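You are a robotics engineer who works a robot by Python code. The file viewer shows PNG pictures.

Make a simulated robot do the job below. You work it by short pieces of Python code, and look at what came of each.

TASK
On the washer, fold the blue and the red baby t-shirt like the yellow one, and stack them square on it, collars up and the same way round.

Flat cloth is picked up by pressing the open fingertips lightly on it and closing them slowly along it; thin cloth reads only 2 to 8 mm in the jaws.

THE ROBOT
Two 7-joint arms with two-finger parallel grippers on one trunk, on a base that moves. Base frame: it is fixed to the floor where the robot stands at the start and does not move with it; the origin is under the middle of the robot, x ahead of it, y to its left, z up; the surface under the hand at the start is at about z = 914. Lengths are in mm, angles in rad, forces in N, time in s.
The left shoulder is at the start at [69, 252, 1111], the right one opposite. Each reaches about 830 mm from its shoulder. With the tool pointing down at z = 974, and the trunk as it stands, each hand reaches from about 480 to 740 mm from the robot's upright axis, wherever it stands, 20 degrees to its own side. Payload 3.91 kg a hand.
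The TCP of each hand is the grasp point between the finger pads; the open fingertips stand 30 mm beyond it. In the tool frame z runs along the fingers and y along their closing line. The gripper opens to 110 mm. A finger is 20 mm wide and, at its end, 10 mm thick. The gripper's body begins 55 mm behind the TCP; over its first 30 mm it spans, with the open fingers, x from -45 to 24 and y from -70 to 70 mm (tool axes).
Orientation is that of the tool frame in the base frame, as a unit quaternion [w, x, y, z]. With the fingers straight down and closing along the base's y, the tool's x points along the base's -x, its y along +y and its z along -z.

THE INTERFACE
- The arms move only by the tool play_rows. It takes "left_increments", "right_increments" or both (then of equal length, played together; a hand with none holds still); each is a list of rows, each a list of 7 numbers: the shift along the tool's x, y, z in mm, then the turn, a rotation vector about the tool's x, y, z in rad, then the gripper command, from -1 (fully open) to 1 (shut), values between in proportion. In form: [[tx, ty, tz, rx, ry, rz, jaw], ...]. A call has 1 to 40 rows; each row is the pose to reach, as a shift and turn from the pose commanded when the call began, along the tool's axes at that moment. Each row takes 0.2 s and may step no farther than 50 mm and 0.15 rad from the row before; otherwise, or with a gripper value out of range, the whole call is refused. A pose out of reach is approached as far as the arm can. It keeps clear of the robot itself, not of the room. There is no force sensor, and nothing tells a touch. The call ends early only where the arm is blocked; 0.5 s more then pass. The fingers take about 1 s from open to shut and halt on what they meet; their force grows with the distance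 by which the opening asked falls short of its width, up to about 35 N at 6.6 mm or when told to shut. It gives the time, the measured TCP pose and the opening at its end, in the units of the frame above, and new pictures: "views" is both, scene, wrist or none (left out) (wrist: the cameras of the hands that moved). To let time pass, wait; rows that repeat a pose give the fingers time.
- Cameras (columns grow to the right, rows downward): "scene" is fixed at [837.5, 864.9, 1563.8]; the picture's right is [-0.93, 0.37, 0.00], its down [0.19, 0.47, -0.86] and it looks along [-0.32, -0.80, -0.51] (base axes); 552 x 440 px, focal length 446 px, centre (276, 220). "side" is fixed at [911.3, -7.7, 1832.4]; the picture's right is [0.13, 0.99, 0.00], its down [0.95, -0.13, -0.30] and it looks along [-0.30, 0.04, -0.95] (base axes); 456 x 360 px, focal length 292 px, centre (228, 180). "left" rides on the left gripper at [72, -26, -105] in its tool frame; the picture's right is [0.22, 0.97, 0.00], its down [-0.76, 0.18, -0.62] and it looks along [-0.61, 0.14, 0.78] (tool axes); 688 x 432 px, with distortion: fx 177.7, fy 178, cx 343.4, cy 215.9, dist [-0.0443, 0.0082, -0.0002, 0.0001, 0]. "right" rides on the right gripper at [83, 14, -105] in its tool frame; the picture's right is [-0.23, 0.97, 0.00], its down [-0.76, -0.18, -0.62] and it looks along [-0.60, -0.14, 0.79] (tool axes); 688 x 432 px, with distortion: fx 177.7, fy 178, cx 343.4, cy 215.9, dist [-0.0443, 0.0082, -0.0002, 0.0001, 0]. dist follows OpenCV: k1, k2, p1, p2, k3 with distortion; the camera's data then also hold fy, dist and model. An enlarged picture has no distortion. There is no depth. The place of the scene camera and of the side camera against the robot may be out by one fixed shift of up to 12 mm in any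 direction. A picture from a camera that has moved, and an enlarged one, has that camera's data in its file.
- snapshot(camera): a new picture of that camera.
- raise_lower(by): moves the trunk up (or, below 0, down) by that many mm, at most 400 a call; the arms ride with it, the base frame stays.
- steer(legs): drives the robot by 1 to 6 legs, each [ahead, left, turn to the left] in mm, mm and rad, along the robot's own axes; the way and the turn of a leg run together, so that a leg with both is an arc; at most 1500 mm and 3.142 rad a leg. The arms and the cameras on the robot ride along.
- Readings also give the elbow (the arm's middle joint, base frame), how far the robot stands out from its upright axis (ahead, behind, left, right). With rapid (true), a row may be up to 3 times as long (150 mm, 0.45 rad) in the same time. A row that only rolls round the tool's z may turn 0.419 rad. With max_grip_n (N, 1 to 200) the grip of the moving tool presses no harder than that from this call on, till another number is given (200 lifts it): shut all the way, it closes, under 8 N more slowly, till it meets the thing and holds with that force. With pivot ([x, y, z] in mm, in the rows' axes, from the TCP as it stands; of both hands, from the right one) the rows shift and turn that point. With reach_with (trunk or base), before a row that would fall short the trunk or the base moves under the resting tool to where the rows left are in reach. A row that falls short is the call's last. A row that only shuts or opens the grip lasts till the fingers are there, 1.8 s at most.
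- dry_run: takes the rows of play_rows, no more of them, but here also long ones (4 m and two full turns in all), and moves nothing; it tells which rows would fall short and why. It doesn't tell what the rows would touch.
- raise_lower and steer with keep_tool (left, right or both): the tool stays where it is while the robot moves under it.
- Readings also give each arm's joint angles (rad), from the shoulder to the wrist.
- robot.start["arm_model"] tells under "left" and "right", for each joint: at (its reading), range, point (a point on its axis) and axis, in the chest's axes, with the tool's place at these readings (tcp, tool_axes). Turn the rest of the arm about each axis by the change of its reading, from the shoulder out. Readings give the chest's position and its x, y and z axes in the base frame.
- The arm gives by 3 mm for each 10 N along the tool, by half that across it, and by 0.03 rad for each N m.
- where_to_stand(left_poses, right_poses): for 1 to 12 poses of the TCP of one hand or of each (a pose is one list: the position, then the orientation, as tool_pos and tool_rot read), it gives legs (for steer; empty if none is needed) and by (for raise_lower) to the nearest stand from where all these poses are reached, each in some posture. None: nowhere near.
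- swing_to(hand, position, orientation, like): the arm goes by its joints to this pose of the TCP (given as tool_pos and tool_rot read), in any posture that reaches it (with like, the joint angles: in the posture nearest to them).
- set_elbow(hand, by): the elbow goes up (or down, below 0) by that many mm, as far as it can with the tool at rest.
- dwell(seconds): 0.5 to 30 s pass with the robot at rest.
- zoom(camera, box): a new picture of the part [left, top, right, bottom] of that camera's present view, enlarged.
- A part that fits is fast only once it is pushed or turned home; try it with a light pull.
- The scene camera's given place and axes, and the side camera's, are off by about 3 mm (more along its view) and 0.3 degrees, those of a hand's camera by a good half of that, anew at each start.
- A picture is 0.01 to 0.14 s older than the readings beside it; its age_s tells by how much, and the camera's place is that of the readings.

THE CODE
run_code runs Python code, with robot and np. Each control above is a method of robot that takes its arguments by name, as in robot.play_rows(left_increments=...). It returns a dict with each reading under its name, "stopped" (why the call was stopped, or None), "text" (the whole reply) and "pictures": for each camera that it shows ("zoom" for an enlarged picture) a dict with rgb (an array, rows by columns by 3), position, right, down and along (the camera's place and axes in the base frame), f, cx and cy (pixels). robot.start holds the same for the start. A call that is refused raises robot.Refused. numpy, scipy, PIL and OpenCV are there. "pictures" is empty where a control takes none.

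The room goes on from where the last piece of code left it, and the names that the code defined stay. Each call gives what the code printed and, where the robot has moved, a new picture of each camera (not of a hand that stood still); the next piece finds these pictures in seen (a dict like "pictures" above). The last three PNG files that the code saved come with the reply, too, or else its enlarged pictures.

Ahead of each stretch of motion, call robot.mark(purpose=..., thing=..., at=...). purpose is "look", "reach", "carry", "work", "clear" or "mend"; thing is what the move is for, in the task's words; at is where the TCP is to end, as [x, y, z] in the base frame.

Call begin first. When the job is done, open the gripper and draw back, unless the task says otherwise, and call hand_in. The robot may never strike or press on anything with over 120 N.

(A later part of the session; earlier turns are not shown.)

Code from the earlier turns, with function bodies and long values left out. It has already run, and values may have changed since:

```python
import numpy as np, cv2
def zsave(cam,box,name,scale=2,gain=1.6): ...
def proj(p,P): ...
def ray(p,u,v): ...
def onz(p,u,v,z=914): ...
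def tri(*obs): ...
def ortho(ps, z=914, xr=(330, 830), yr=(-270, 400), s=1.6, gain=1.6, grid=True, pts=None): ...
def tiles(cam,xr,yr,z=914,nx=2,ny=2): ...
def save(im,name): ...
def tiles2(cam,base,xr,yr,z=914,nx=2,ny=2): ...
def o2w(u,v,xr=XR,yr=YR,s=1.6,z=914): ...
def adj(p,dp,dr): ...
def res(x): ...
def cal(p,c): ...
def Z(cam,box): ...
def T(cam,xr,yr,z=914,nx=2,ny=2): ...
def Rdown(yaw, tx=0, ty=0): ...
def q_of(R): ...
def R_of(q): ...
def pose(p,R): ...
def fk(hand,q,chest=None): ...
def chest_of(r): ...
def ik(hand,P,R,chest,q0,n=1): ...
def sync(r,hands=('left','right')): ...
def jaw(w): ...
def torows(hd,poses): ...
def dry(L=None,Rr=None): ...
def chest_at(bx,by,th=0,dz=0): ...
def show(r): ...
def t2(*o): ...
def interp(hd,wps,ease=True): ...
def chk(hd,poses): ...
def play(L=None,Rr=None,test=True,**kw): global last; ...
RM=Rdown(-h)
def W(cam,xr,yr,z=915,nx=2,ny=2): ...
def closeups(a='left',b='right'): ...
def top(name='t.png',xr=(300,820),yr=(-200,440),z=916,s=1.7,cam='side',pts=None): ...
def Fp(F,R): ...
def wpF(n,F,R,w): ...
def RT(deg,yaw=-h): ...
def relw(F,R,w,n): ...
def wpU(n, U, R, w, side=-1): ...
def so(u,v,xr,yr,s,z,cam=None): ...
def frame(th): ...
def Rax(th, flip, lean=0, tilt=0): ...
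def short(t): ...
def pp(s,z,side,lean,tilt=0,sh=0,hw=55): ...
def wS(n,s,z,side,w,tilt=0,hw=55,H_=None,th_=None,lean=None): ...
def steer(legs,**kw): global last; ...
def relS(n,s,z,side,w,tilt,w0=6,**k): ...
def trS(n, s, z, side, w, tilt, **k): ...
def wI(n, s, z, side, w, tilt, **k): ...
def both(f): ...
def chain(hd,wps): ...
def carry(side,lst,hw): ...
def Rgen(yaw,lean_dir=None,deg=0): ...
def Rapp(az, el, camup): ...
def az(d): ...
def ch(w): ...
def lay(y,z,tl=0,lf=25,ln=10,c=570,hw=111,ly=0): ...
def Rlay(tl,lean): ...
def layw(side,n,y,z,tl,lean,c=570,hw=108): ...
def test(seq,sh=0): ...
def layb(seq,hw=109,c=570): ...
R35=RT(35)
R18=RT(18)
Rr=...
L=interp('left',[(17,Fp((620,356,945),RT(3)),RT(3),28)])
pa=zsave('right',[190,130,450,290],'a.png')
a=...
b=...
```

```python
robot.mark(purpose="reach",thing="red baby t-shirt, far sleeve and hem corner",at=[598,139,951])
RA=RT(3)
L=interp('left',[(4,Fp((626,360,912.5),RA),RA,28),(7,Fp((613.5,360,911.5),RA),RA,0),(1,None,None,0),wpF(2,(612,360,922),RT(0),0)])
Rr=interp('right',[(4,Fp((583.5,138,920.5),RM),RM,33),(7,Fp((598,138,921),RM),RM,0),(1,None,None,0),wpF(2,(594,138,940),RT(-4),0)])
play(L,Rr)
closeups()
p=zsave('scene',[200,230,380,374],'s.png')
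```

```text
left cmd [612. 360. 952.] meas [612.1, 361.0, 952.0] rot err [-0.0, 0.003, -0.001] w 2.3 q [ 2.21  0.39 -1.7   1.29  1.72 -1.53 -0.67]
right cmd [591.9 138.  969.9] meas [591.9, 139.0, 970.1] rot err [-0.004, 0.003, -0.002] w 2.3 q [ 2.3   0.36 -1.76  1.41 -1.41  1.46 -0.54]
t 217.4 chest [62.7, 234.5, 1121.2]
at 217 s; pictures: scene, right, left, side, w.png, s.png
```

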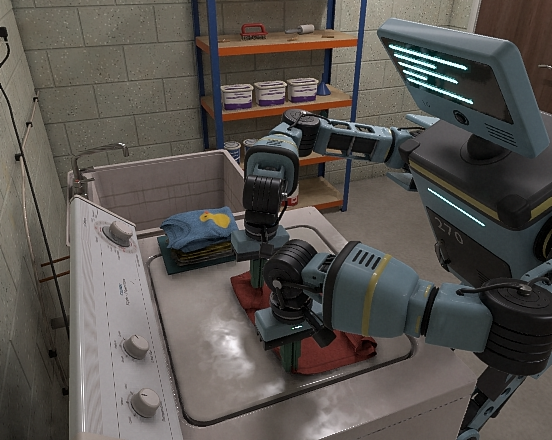

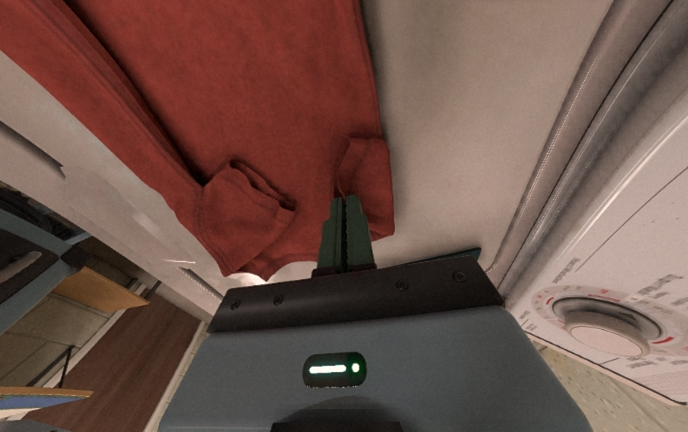

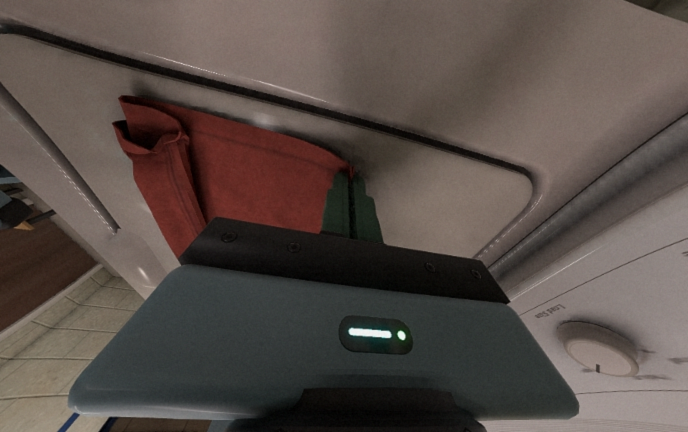

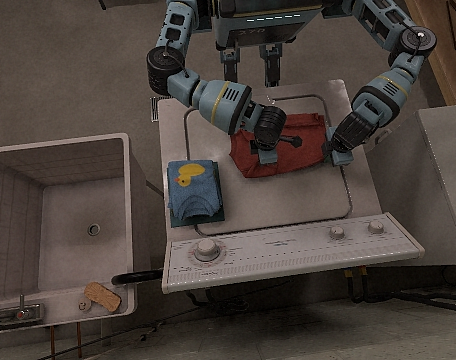

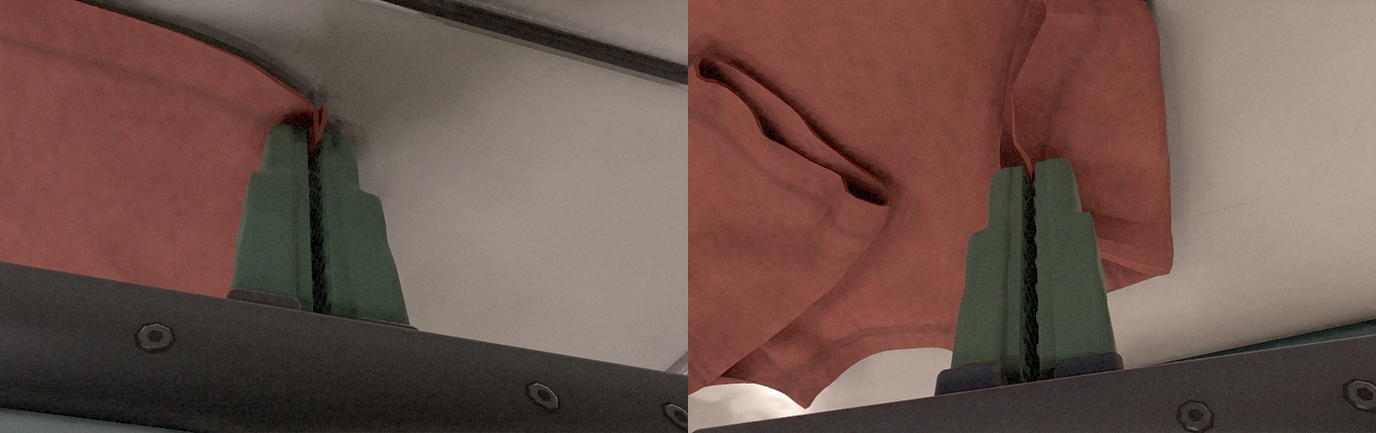

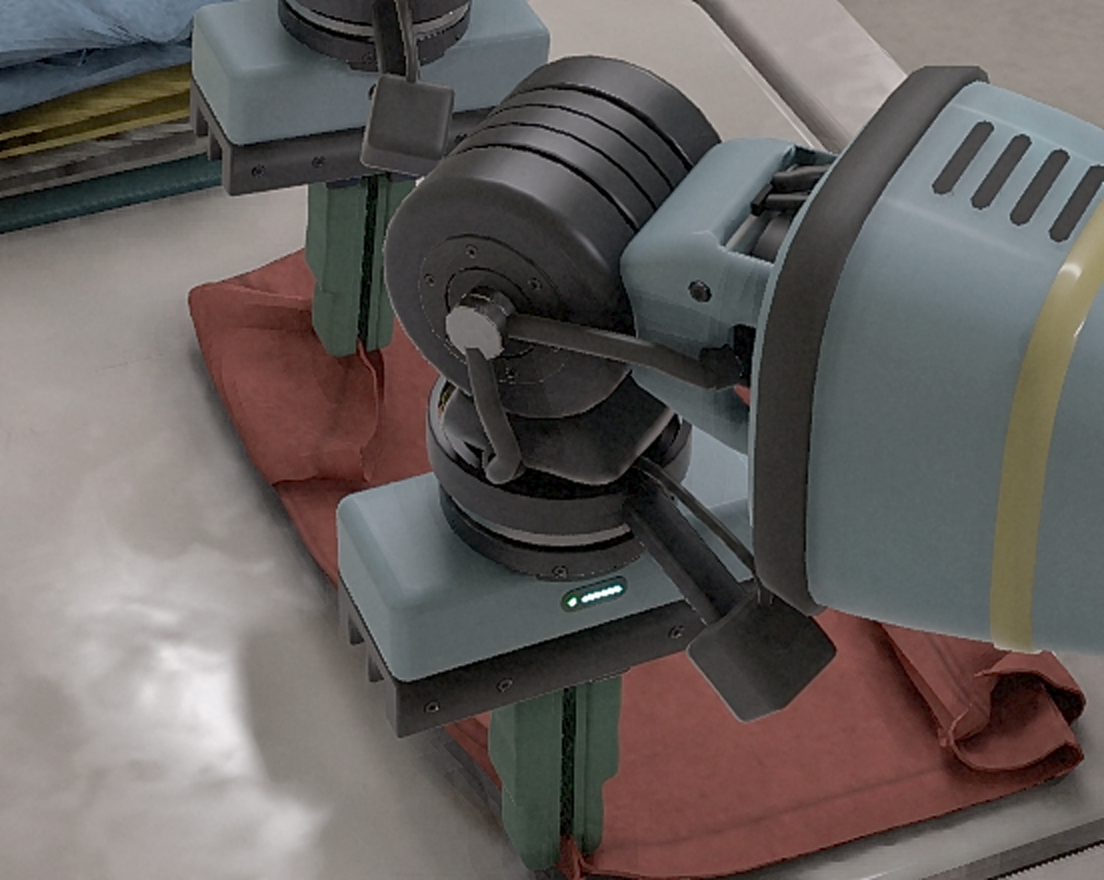

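```python
robot.mark(purpose="work",thing="red baby t-shirt, far side fold",at=[475,140,968])
L=interp('left',[wpF(3,(604,360,944),RT(-8),0),wpF(3,(580,360,956),RT(-16),0),wpF(3,(558,360,951),RT(-26),0),wpF(4,(543,360,932),RT(-35),0)])
Rr=interp('right',[wpF(3,(598,138,984),RT(-8),0),wpF(3,(568,139,1004),RT(-16),0),wpF(3,(522,140,986),RT(-26),0),wpF(4,(494,140,944),RT(-35),0)])
print(chk('left',L),chk('right',Rr))
play(L,Rr)
closeups()
top('t.png',xr=(380,680),yr=(-10,420),z=925,s=2.2)
p=zsave('scene',[210,230,390,374],'s.png')
```

```text
(np.float64(11.1), 0.058) (np.float64(20.5), 0.058)
left cmd [525.8 360.  956.6] meas [526.1, 361.9, 957.2] rot err [-0.0, 0.004, -0.003] w 2.3 q [ 2.31  0.64 -1.83  2.15  1.05 -1.35  0.04]
right cmd [476.8 140.  968.6] meas [476.7, 141.1, 968.2] rot err [-0.002, -0.003, 0.002] w 2.3 q [ 2.43  0.51 -1.88  2.26 -2.03  1.39  0.25]
t 220.4 chest [62.6, 234.5, 1120.9]
at 220 s; pictures: scene, right, left, side, w.png, t.png, s.png
```

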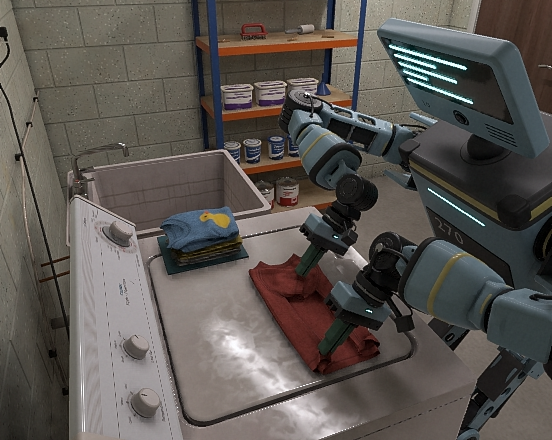

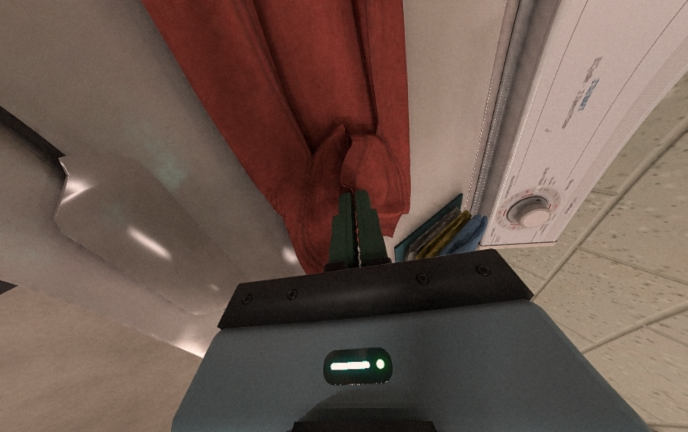

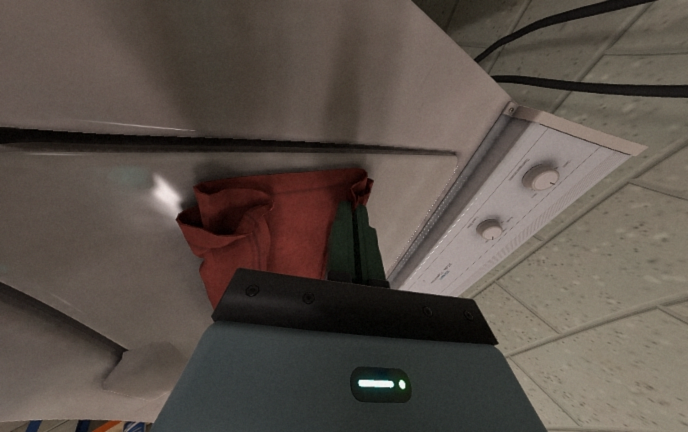

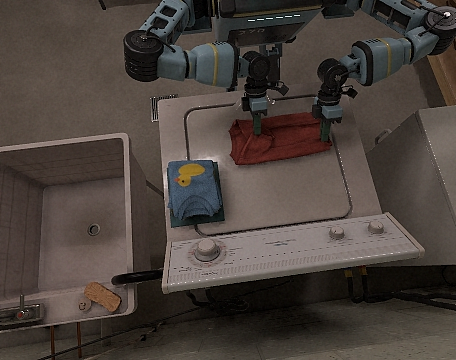

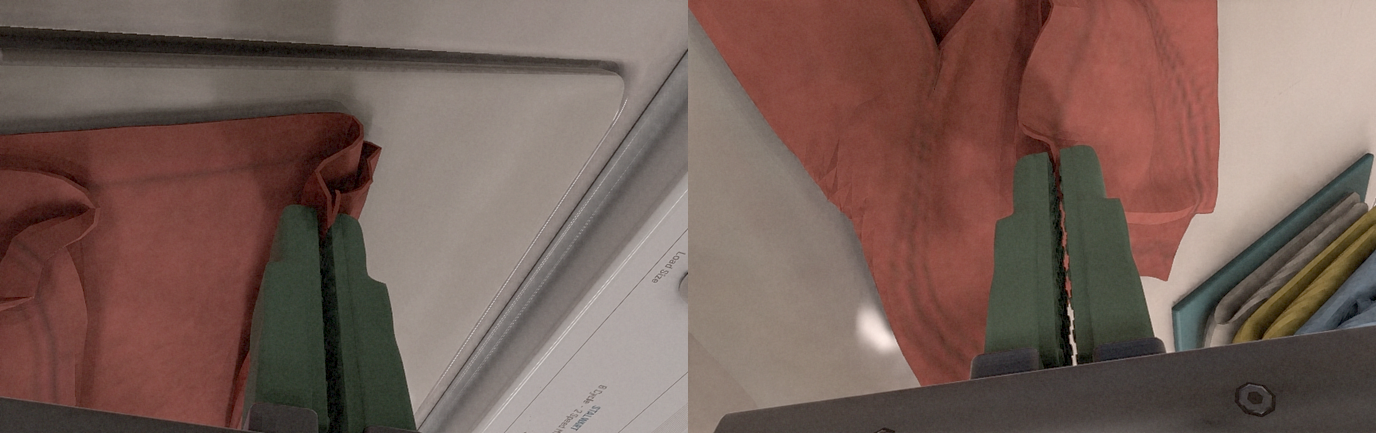

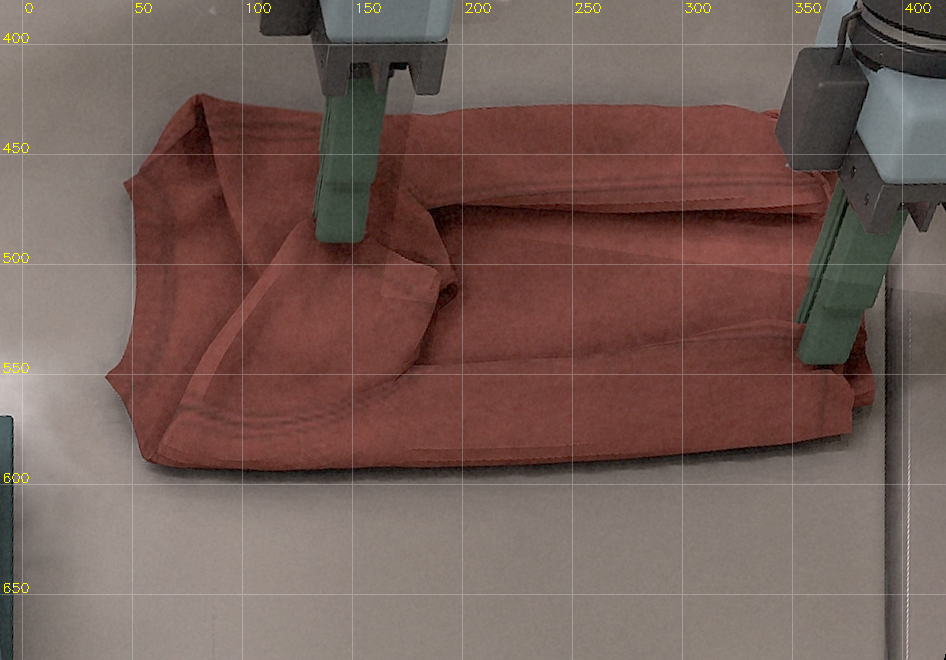

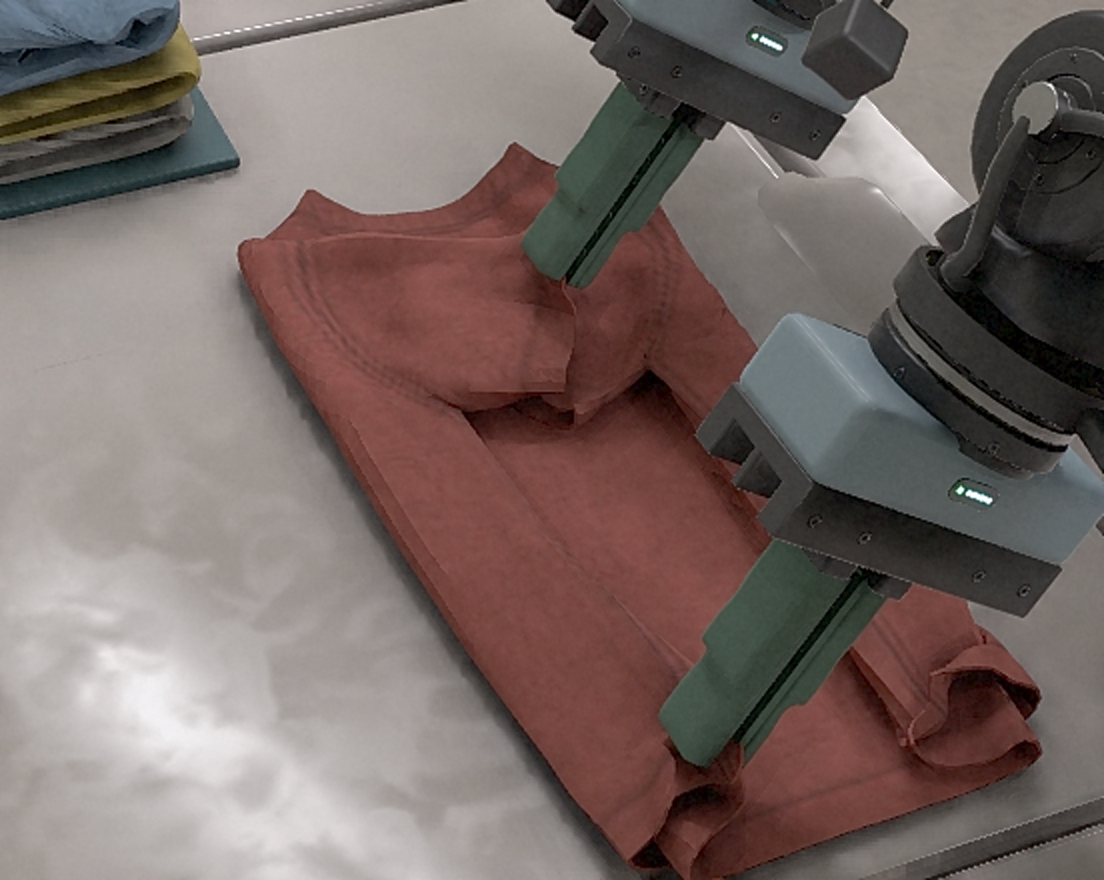

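```python
Rm=RT(-35)
L=interp('left',[wpF(4,(536,360,931),Rm,0)])
Rr=interp('right',[wpF(2,(480,141,947),Rm,0),wpF(2,(470,142,943),Rm,0)])
play(L,Rr)
top('t.png',xr=(380,680),yr=(-10,420),z=928,s=2.2)
p=zsave('scene',[210,230,390,374],'s.png')
```

```text
left cmd [518.8 360.  955.6] meas [519.0, 361.6, 955.9] rot err [-0.002, 0.005, -0.004] w 2.3 q [ 2.31  0.64 -1.83  2.17  1.04 -1.36  0.06]
right cmd [452.8 142.  967.6] meas [452.6, 143.4, 968.1] rot err [-0.004, -0.001, 0.002] w 2.3 q [ 2.43  0.5  -1.87  2.33 -2.03  1.43  0.32]
t 221.6 chest [62.6, 234.6, 1120.9]
at 222 s; pictures: scene, right, left, side, t.png, s.png
```

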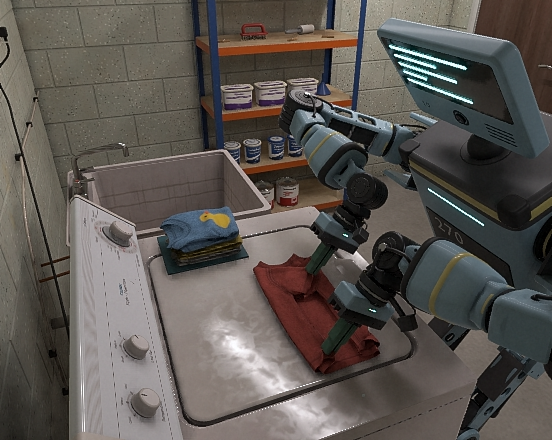

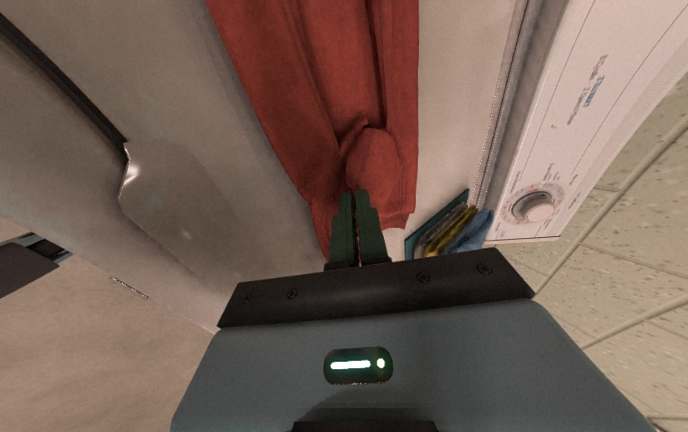

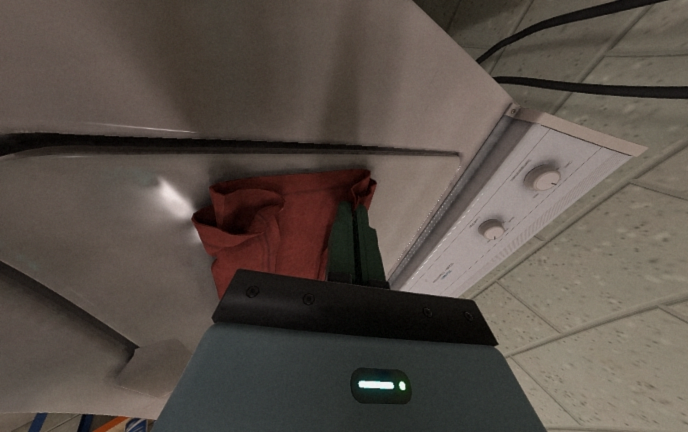

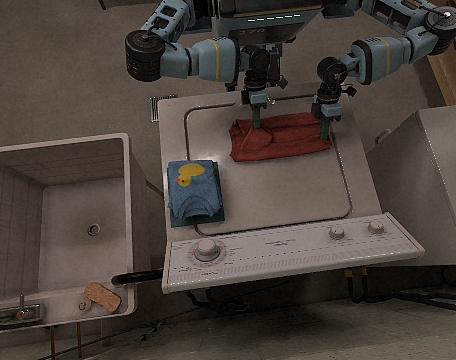

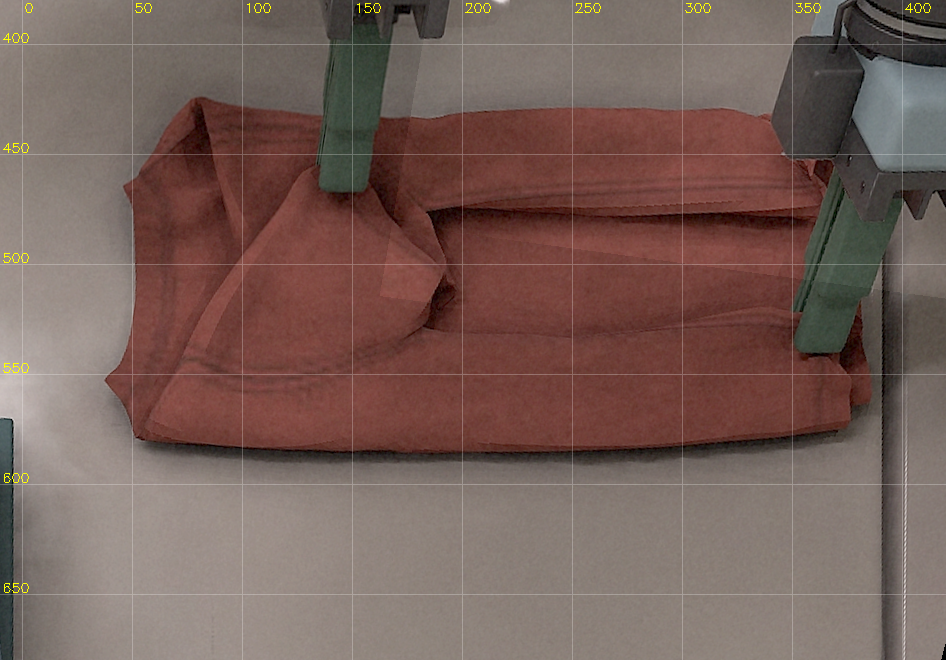

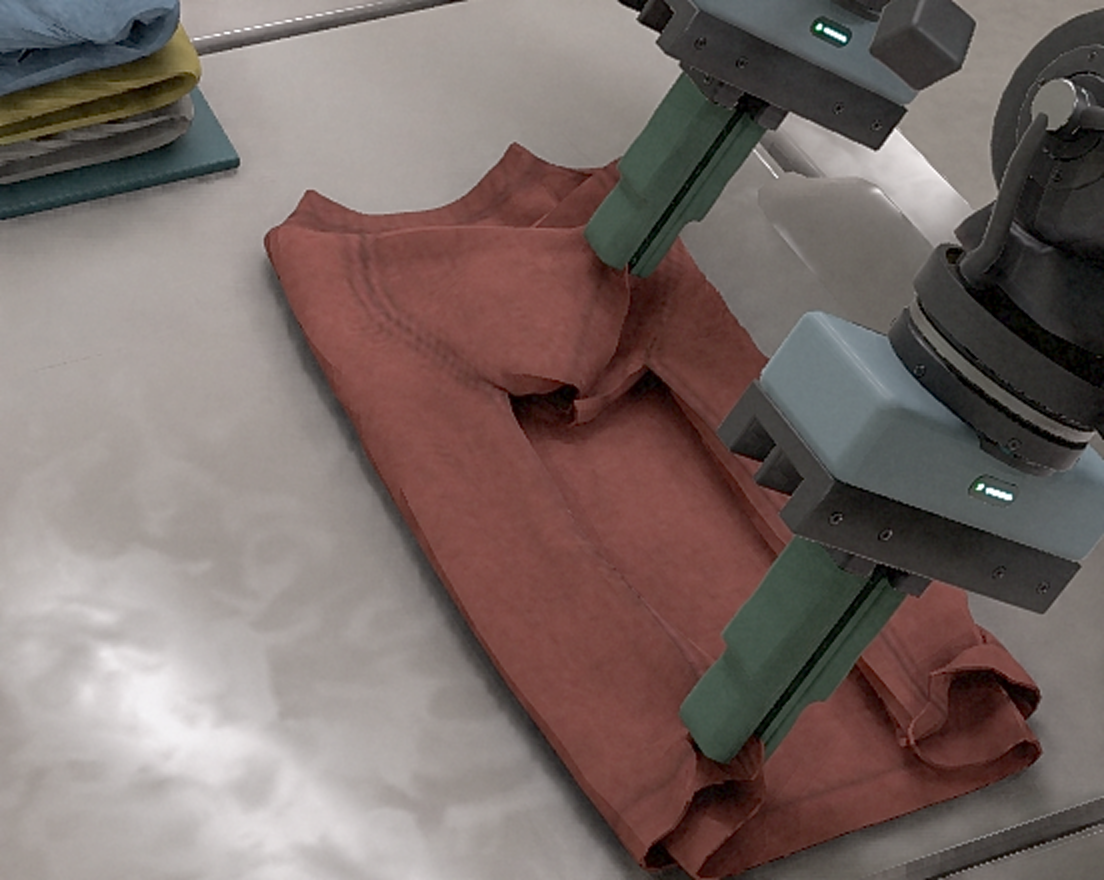

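```python
robot.mark(purpose="clear",thing="red baby t-shirt, far side fold",at=[470,250,1010])
Rm=RT(-35)
L=interp('left',[relw((535,360,930),Rm,20,3),wpU(2,(532,360,932),RT(-32),20,1),wpU(3,(511,360,928),RT(-28),18,1),wpU(2,(506,360,952),RT(-22),20,1),wpF(2,(490,366,975),RT(-12),26)])
Rr=interp('right',[relw((469,142,942),Rm,22,3),wpU(2,(466,142,944),RT(-30),22,1),wpU(3,(440,142,938),RT(-24),22,1),wpU(2,(436,146,962),RT(-18),24,1),wpF(2,(445,165,985),RT(-10),28)])
play(L,Rr)
top('t.png',xr=(380,680),yr=(-10,420),z=928,s=2.2)
p=zsave('scene',[230,230,410,374],'s.png')
save(ortho(W('left',(400,620),(280,420),925,2,1),z=925,xr=(400,620),yr=(280,420),s=4),'c.png')
```

```text
left cmd [ 483.8  366.  1004.3] meas [484.3, 367.1, 1005.2] rot err [0.001, 0.001, 0.0] w 25.7 q [ 2.4   0.64 -1.7   2.02  1.63 -1.48 -0.2 ]
right cmd [ 439.8  165.  1014.5] meas [439.9, 166.2, 1015.1] rot err [-0.002, -0.002, 0.004] w 27.4 q [ 2.46  0.46 -1.69  2.04 -1.42  1.46 -0.01]
t 224.6 chest [62.6, 234.4, 1120.8]
at 225 s; pictures: scene, right, left, side, t.png, s.png, c.png
```

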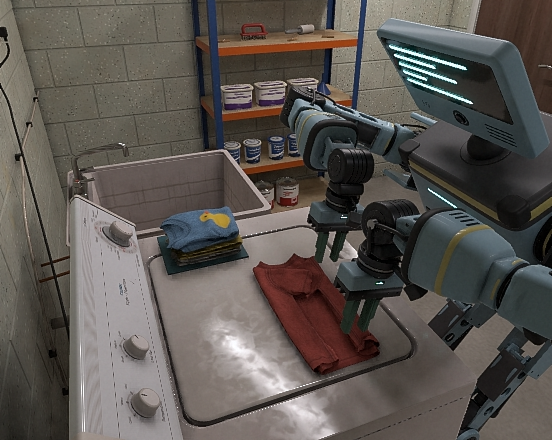

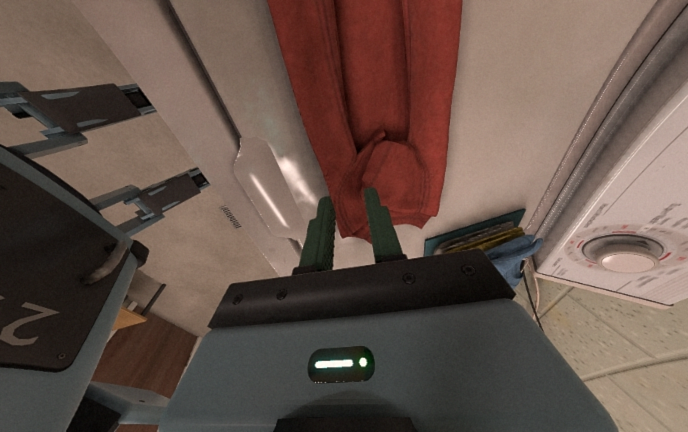

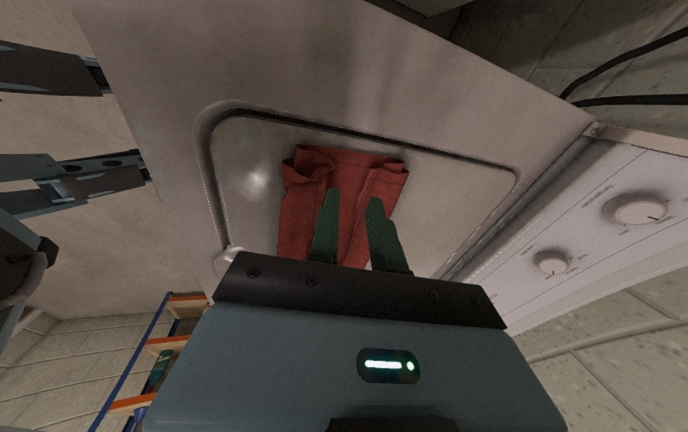

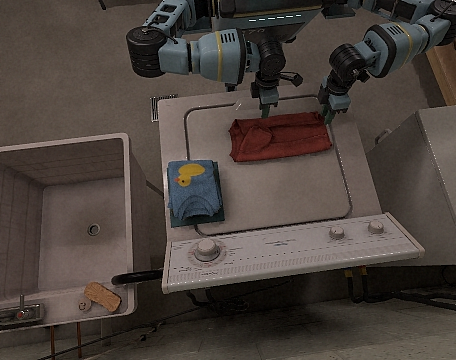

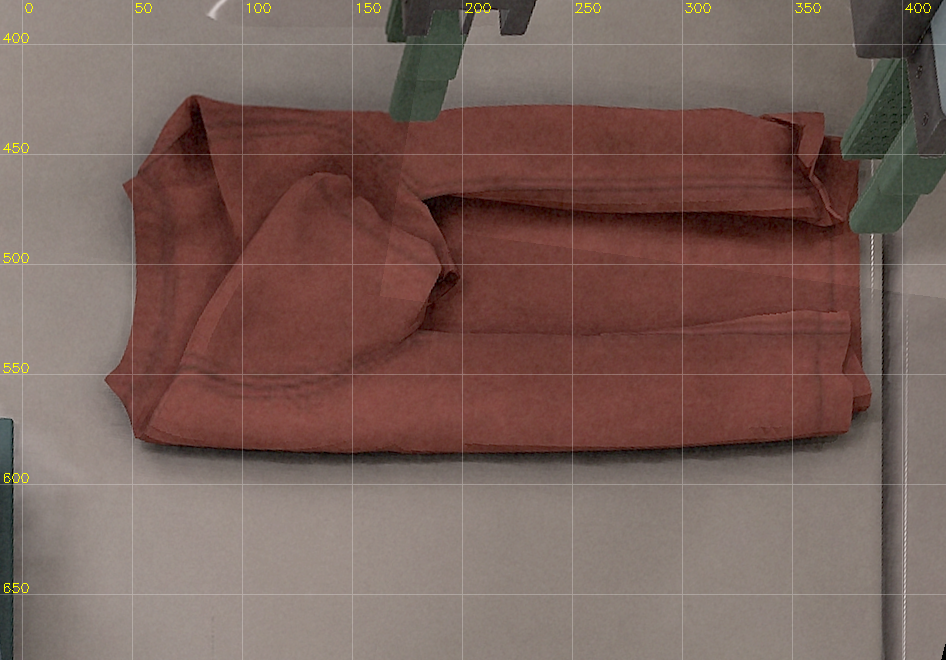

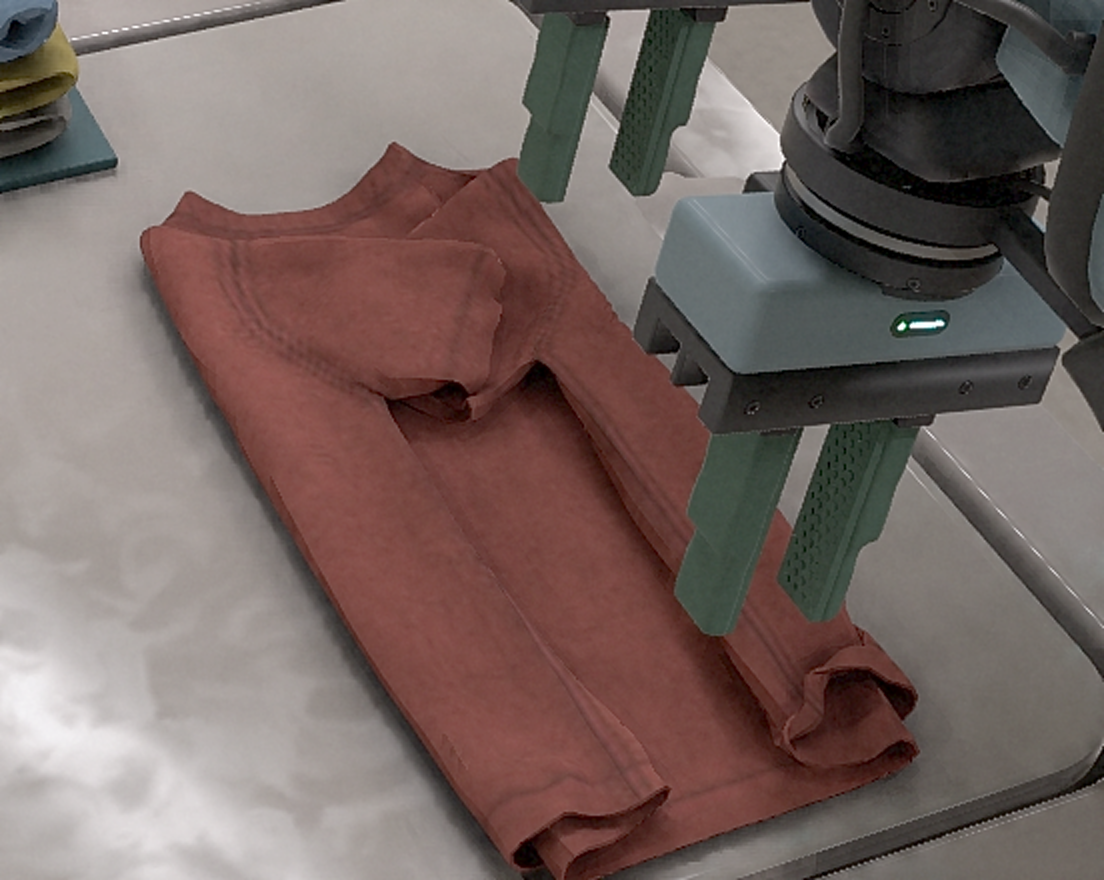

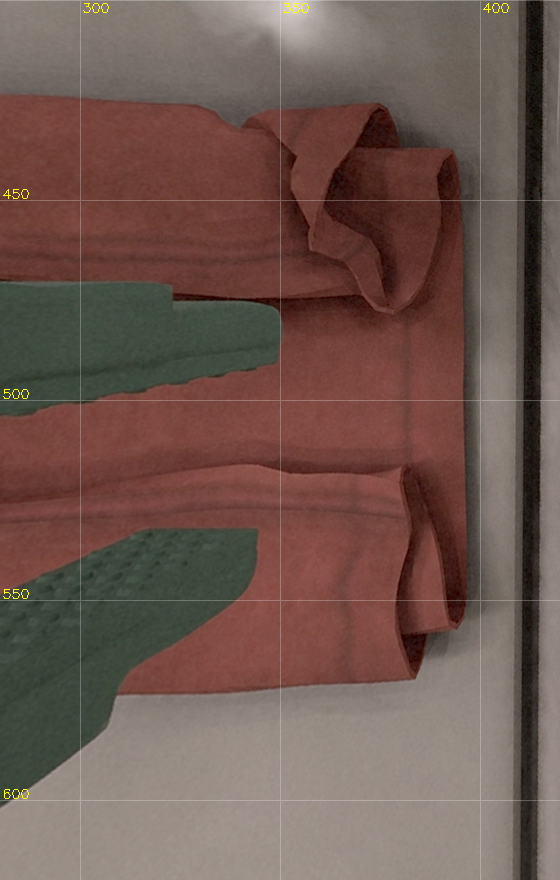

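```python
th=0.0; H=np.array([501.,387,0]); 
def wH(n,s,z,side,w,tilt,hw=48,**k): return wS(n,s,z,side,w,tilt=tilt,hw=hw,lean=(-9 if side<0 else 3),**k)
robot.mark(purpose="reach",thing="red baby t-shirt, hem",at=[501,368,985])
L=interp('left',[(6,(452,372,1012),Rgen(-43,(-1,0),11),36),wH(6,-19,968,-1,46,4),wH(3,-19,958,-1,46,4)])
Rr=interp('right',[(6,(545,215,1022),Rgen(-135,(-1,0),3),36),(6,(562,330,1005),Rax(0,True,3,3),44),wH(3,-17,958,1,44,4)])
print(chk('left',L),chk('right',Rr))
print(dry(L,Rr)['text'])
# the whole fold, for reach
Lp=[(w[1],w[2],1.) for w in [wH(1,-19,958,-1,46,4),wH(1,-19,913,-1,0,4),wH(1,-36,913,-1,0,4),wH(1,-70,990,-1,0,-5),wH(1,-120,1022,-1,0,-10)]]
Rp=[(w[1],w[2],1.) for w in [wH(1,-19,958,1,46,4),wH(1,-19,913,1,0,4),wH(1,-36,913,1,0,4),wH(1,-70,990,1,0,-5),wH(1,-120,1022,1,0,-10)]]
print(dry(L[5::3]+Lp,Rr[5::3]+Rp)['text'])
```

```text
(np.float64(7.9), 0.137) (np.float64(26.8), 0.132)
right hand would fall short: row 12, 13, 14, 15 (row 12: the arm would meet the robot's body; short by 17.0 mm and 0.122 rad; no clear posture reaches the last pose from here; it does with the base 0.0 mm ahead and 100.0 to the left; it does with the tool turned by [0.524, 0.0, -0.035] rad about the base axes; with reach_with the robot looks for a place from which the rows are in reach)
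right hand would fall short: row 3, 4, 5, 6, 7 (row 3: the arm would meet the robot's body; short by 18.0 mm and 0.122 rad; another posture of the arm reaches the last pose; with reach_with the robot looks for a place from which the rows are in reach)
at 225 s; pictures: scene, side
```

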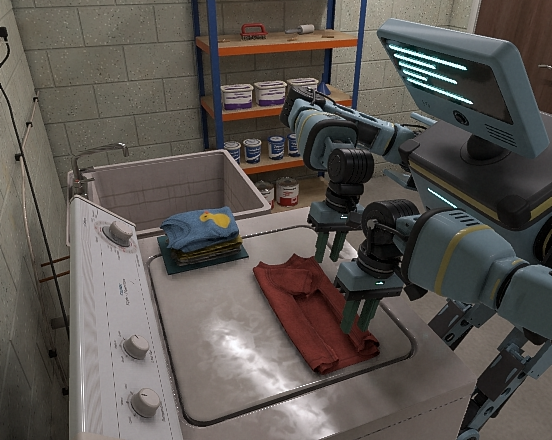

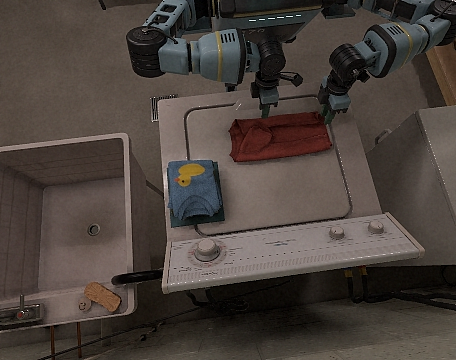

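```python
def sh(w,dy): return (w[1]+np.array([0,-dy,0]),w[2],1.)
def okk(Lp,Rp):
    t=dry(Lp,Rp)['text']; return t[:230]
for dy in (50,70,90,110):
    Lp=[(np.array([452,372-dy,1012.]),Rgen(-43,(-1,0),11),1.)]+[sh(w,dy) for w in [wH(1,-19,968,-1,46,4),wH(1,-19,958,-1,46,4),wH(1,-19,913,-1,0,4),wH(1,-36,913,-1,0,4),wH(1,-60,990,-1,0,-5),wH(1,-95,1022,-1,0,-10)]]
    Rp=[(np.array([545,min(215,285-dy),1022.]),Rgen(-135,(-1,0),3),1.)]+[sh(w,dy) for w in [wH(1,-50,975,1,46,4),wH(1,-17,958,1,46,4),wH(1,-17,913,1,0,4),wH(1,-36,913,1,0,4),wH(1,-60,990,1,0,-5),wH(1,-95,1022,1,0,-10)]]
    print(dy,okk(Lp,Rp))
for dy in (-40,-60,-80,-100,-120,-140):
    Lp=[(np.array([452,300,1012.]),Rgen(-43,(-1,0),11),1.),sh(wH(1,-95,1022,-1,0,-10),80)]+[sh(w,dy) for w in [wH(1,-250,1015,-1,0,-15),wH(1,-285,945,-1,0,-25),wH(1,-315,945,-1,0,-18)]]
    Rp=[(np.array([545,190,1022.]),Rgen(-135,(-1,0),3),1.),sh(wH(1,-95,1022,1,0,-10),80)]+[sh(w,dy) for w in [wH(1,-250,1015,1,0,-15),wH(1,-285,945,1,0,-25),wH(1,-315,945,1,0,-18)]]
    print(dy,okk(Lp,Rp))
```

```text
50 every row is in reach
70 every row is in reach
90 every row is in reach
110 every row is in reach
-40 left hand would fall short: row 4, 5 (row 4: the arm would meet the robot's body; short by 21.0 mm and 0.052 rad; no clear posture reaches the last pose from here; it does with the base -141.0 mm ahead and -141.0 to the left; with
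-60 every row is in reach
-80 every row is in reach
-100 every row is in reach
-120 every row is in reach
-140 every row is in reach
at 225 s; pictures: scene, side
```

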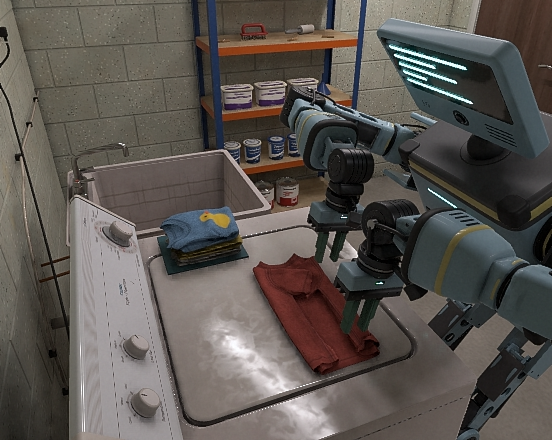

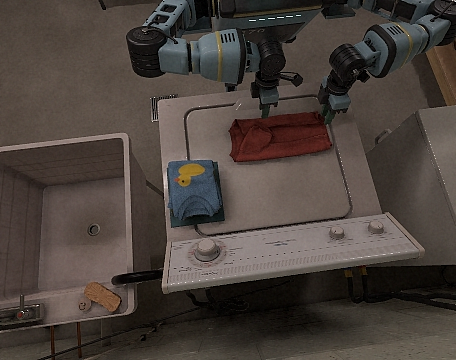

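```python
robot.mark(purpose="reach",thing="red baby t-shirt, hem",at=[501,368,988])
steer([[0,65,0]],keep_tool='left')
L=interp('left',[(6,(452,372,1012),Rgen(-43,(-1,0),11),36),wH(6,-19,968,-1,46,4),wH(2,-19,960,-1,46,4)])
Rr=interp('right',[(6,(552,262,1022),Rgen(-135,(-1,0),3),36),(6,(560,350,1000),Rax(0,True,3,3),44),wH(2,-17,960,1,44,4)])
print(chk('left',L),chk('right',Rr))
play(L,Rr)
a=ortho(W('left',(400,540),(300,420),920,1,1),z=920,xr=(400,540),yr=(300,420),s=5,pts=[(443,345),(463,345),(443,391),(463,391)])
b=ortho(W('right',(470,610),(300,420),920,1,1),z=920,xr=(470,610),yr=(300,420),s=5,pts=[(539,348),(559,348),(539,392),(559,392)])
save(np.hstack([a,b]),'c.png')
closeups()
p=zsave('scene',[280,290,400,386],'s.png')
```

```text
steer None [12.3, 300.2, -0.004] [62.8, 300.2, 1121.7] [484.0, 368.3, 1004.2] [440.1, 232.2, 1014.8] 25.7 27.4
(np.float64(7.8), 0.137) (np.float64(27.3), 0.133)
left cmd [448.3 370.1 989.6] meas [448.5, 369.4, 989.8] rot err [-0.001, 0.001, 0.002] w 45.5 q [ 2.4   0.51 -1.71  2.05  1.68 -1.38  1.55]
right cmd [550.6 372.1 989.9] meas [550.2, 372.1, 989.2] rot err [-0.002, -0.0, -0.002] w 44.2 q [ 2.34 -0.15 -1.8   1.   -1.19  1.59  1.1 ]
t 230.1 chest [62.8, 300.2, 1120.9]
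at 230 s; pictures: scene, right, left, side, c.png, w.png, s.png
```

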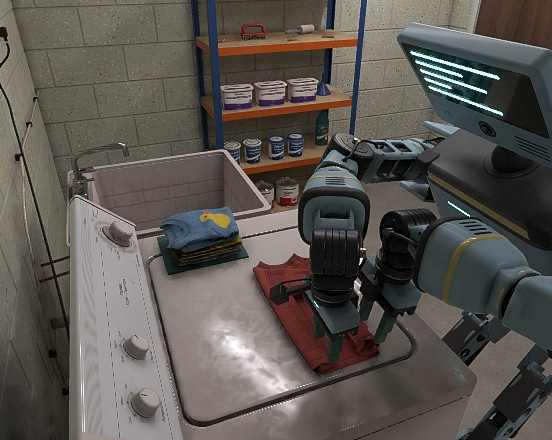

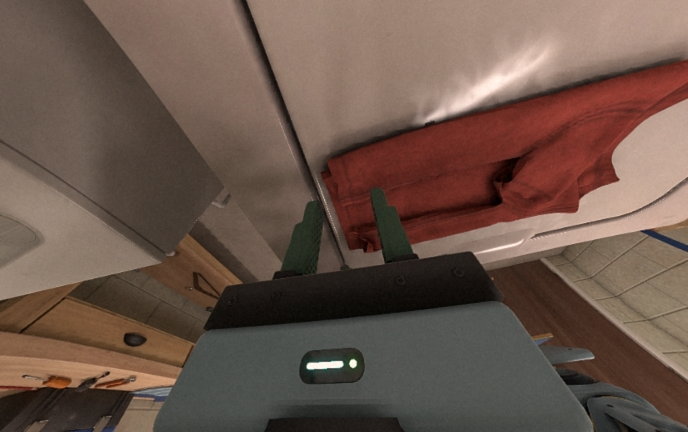

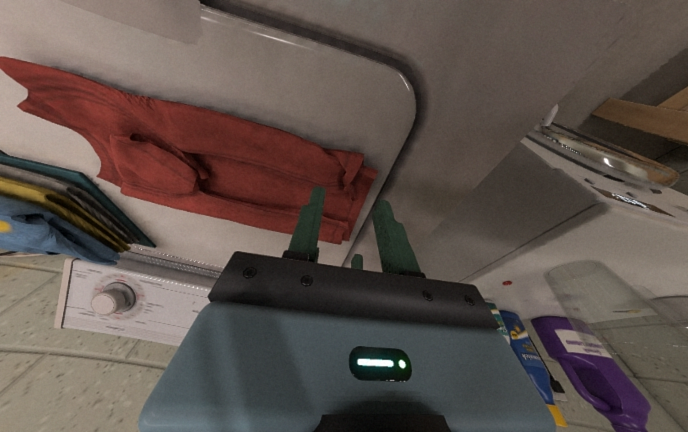

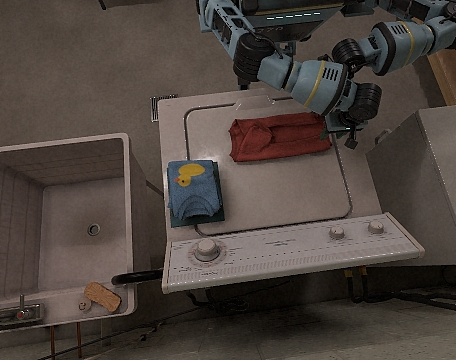

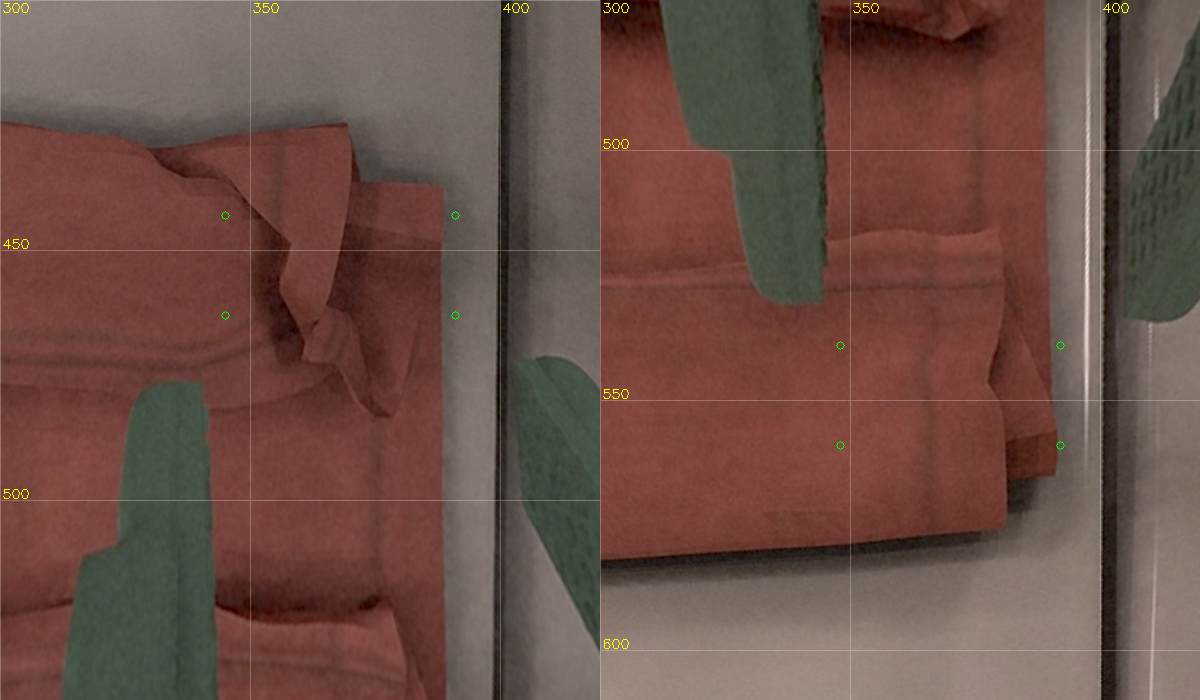

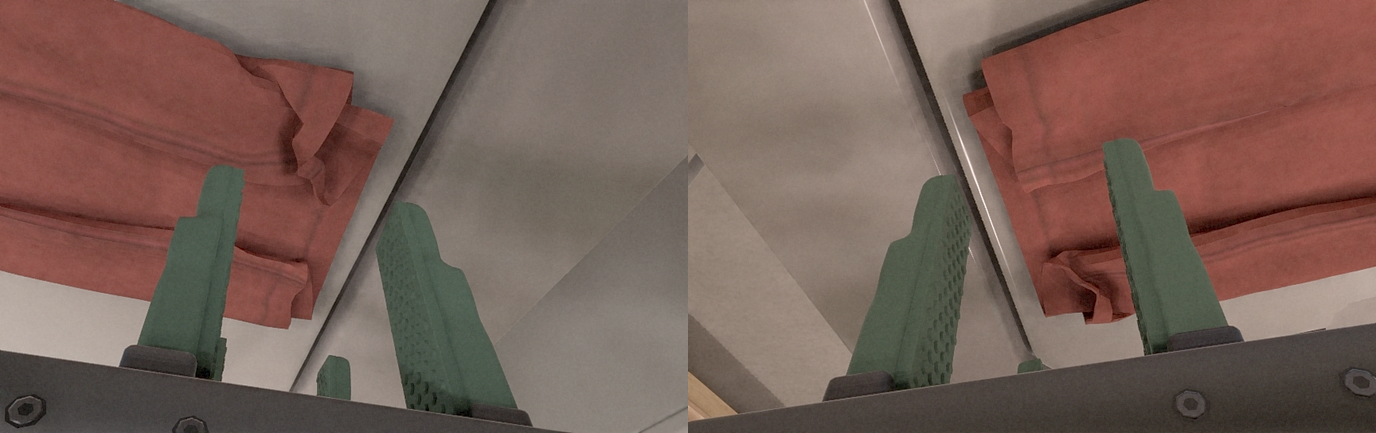

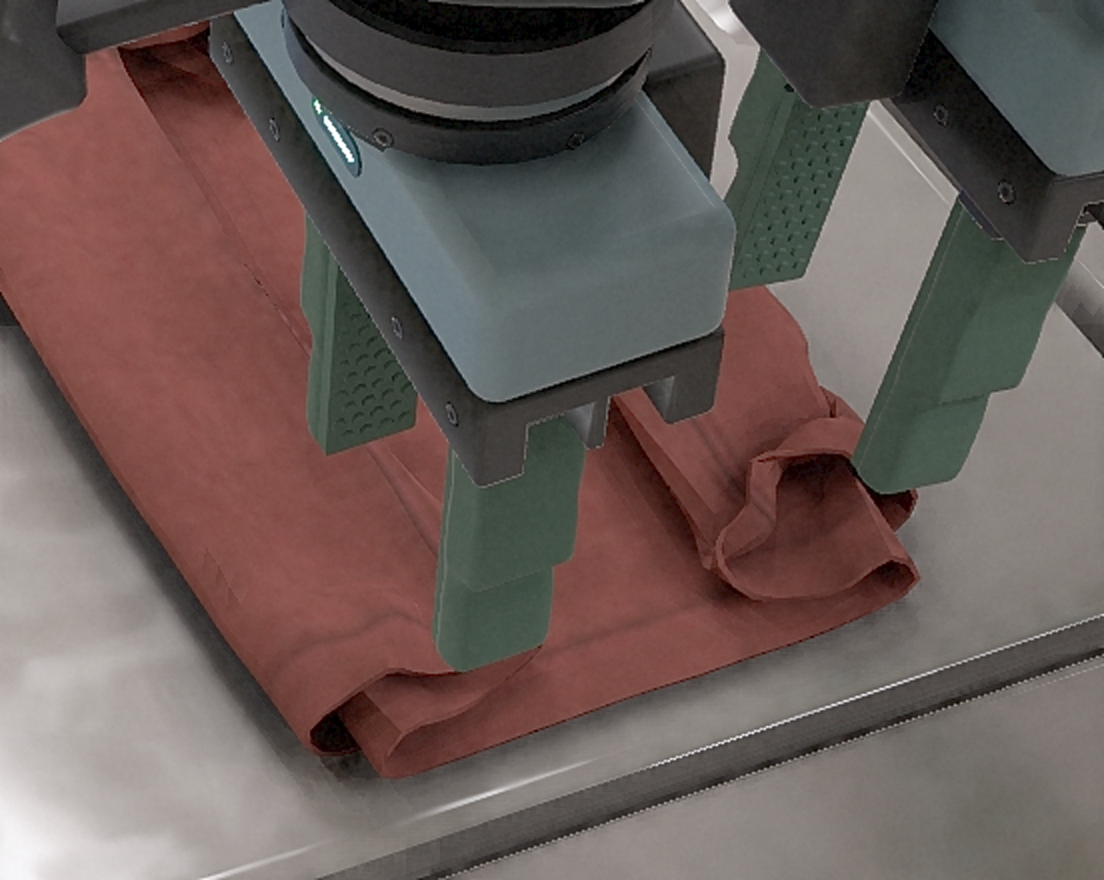

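```python
robot.mark(purpose="reach",thing="red baby t-shirt, hem",at=[501,353,943])
L=interp('left',[wH(5,-19,913.5,-1,50,4),wH(8,-36,913.5,-1,0,4),(1,None,None,0),wH(2,-38,926,-1,0,2)])
Rr=interp('right',[wH(5,-15,912.5,1,44,4),wH(8,-35,912.5,1,0,4),(1,None,None,0),wH(2,-37,926,1,0,2)])
play(L,Rr)
closeups()
p=zsave('scene',[280,290,400,386],'s.png')
```

```text
left cmd [448.3 350.  955.6] meas [448.2, 349.7, 956.0] rot err [0.001, 0.001, 0.001] w 4.0 q [ 2.34  0.42 -1.76  2.02  1.6  -1.37  1.6 ]
right cmd [550.6 351.  955.9] meas [550.2, 351.0, 956.5] rot err [-0.003, 0.004, -0.003] w 5.0 q [ 2.3  -0.05 -1.82  1.13 -1.22  1.5   1.13]
t 239.7 chest [62.8, 300.5, 1121.6]
at 240 s; pictures: scene, right, left, side, w.png, s.png
```

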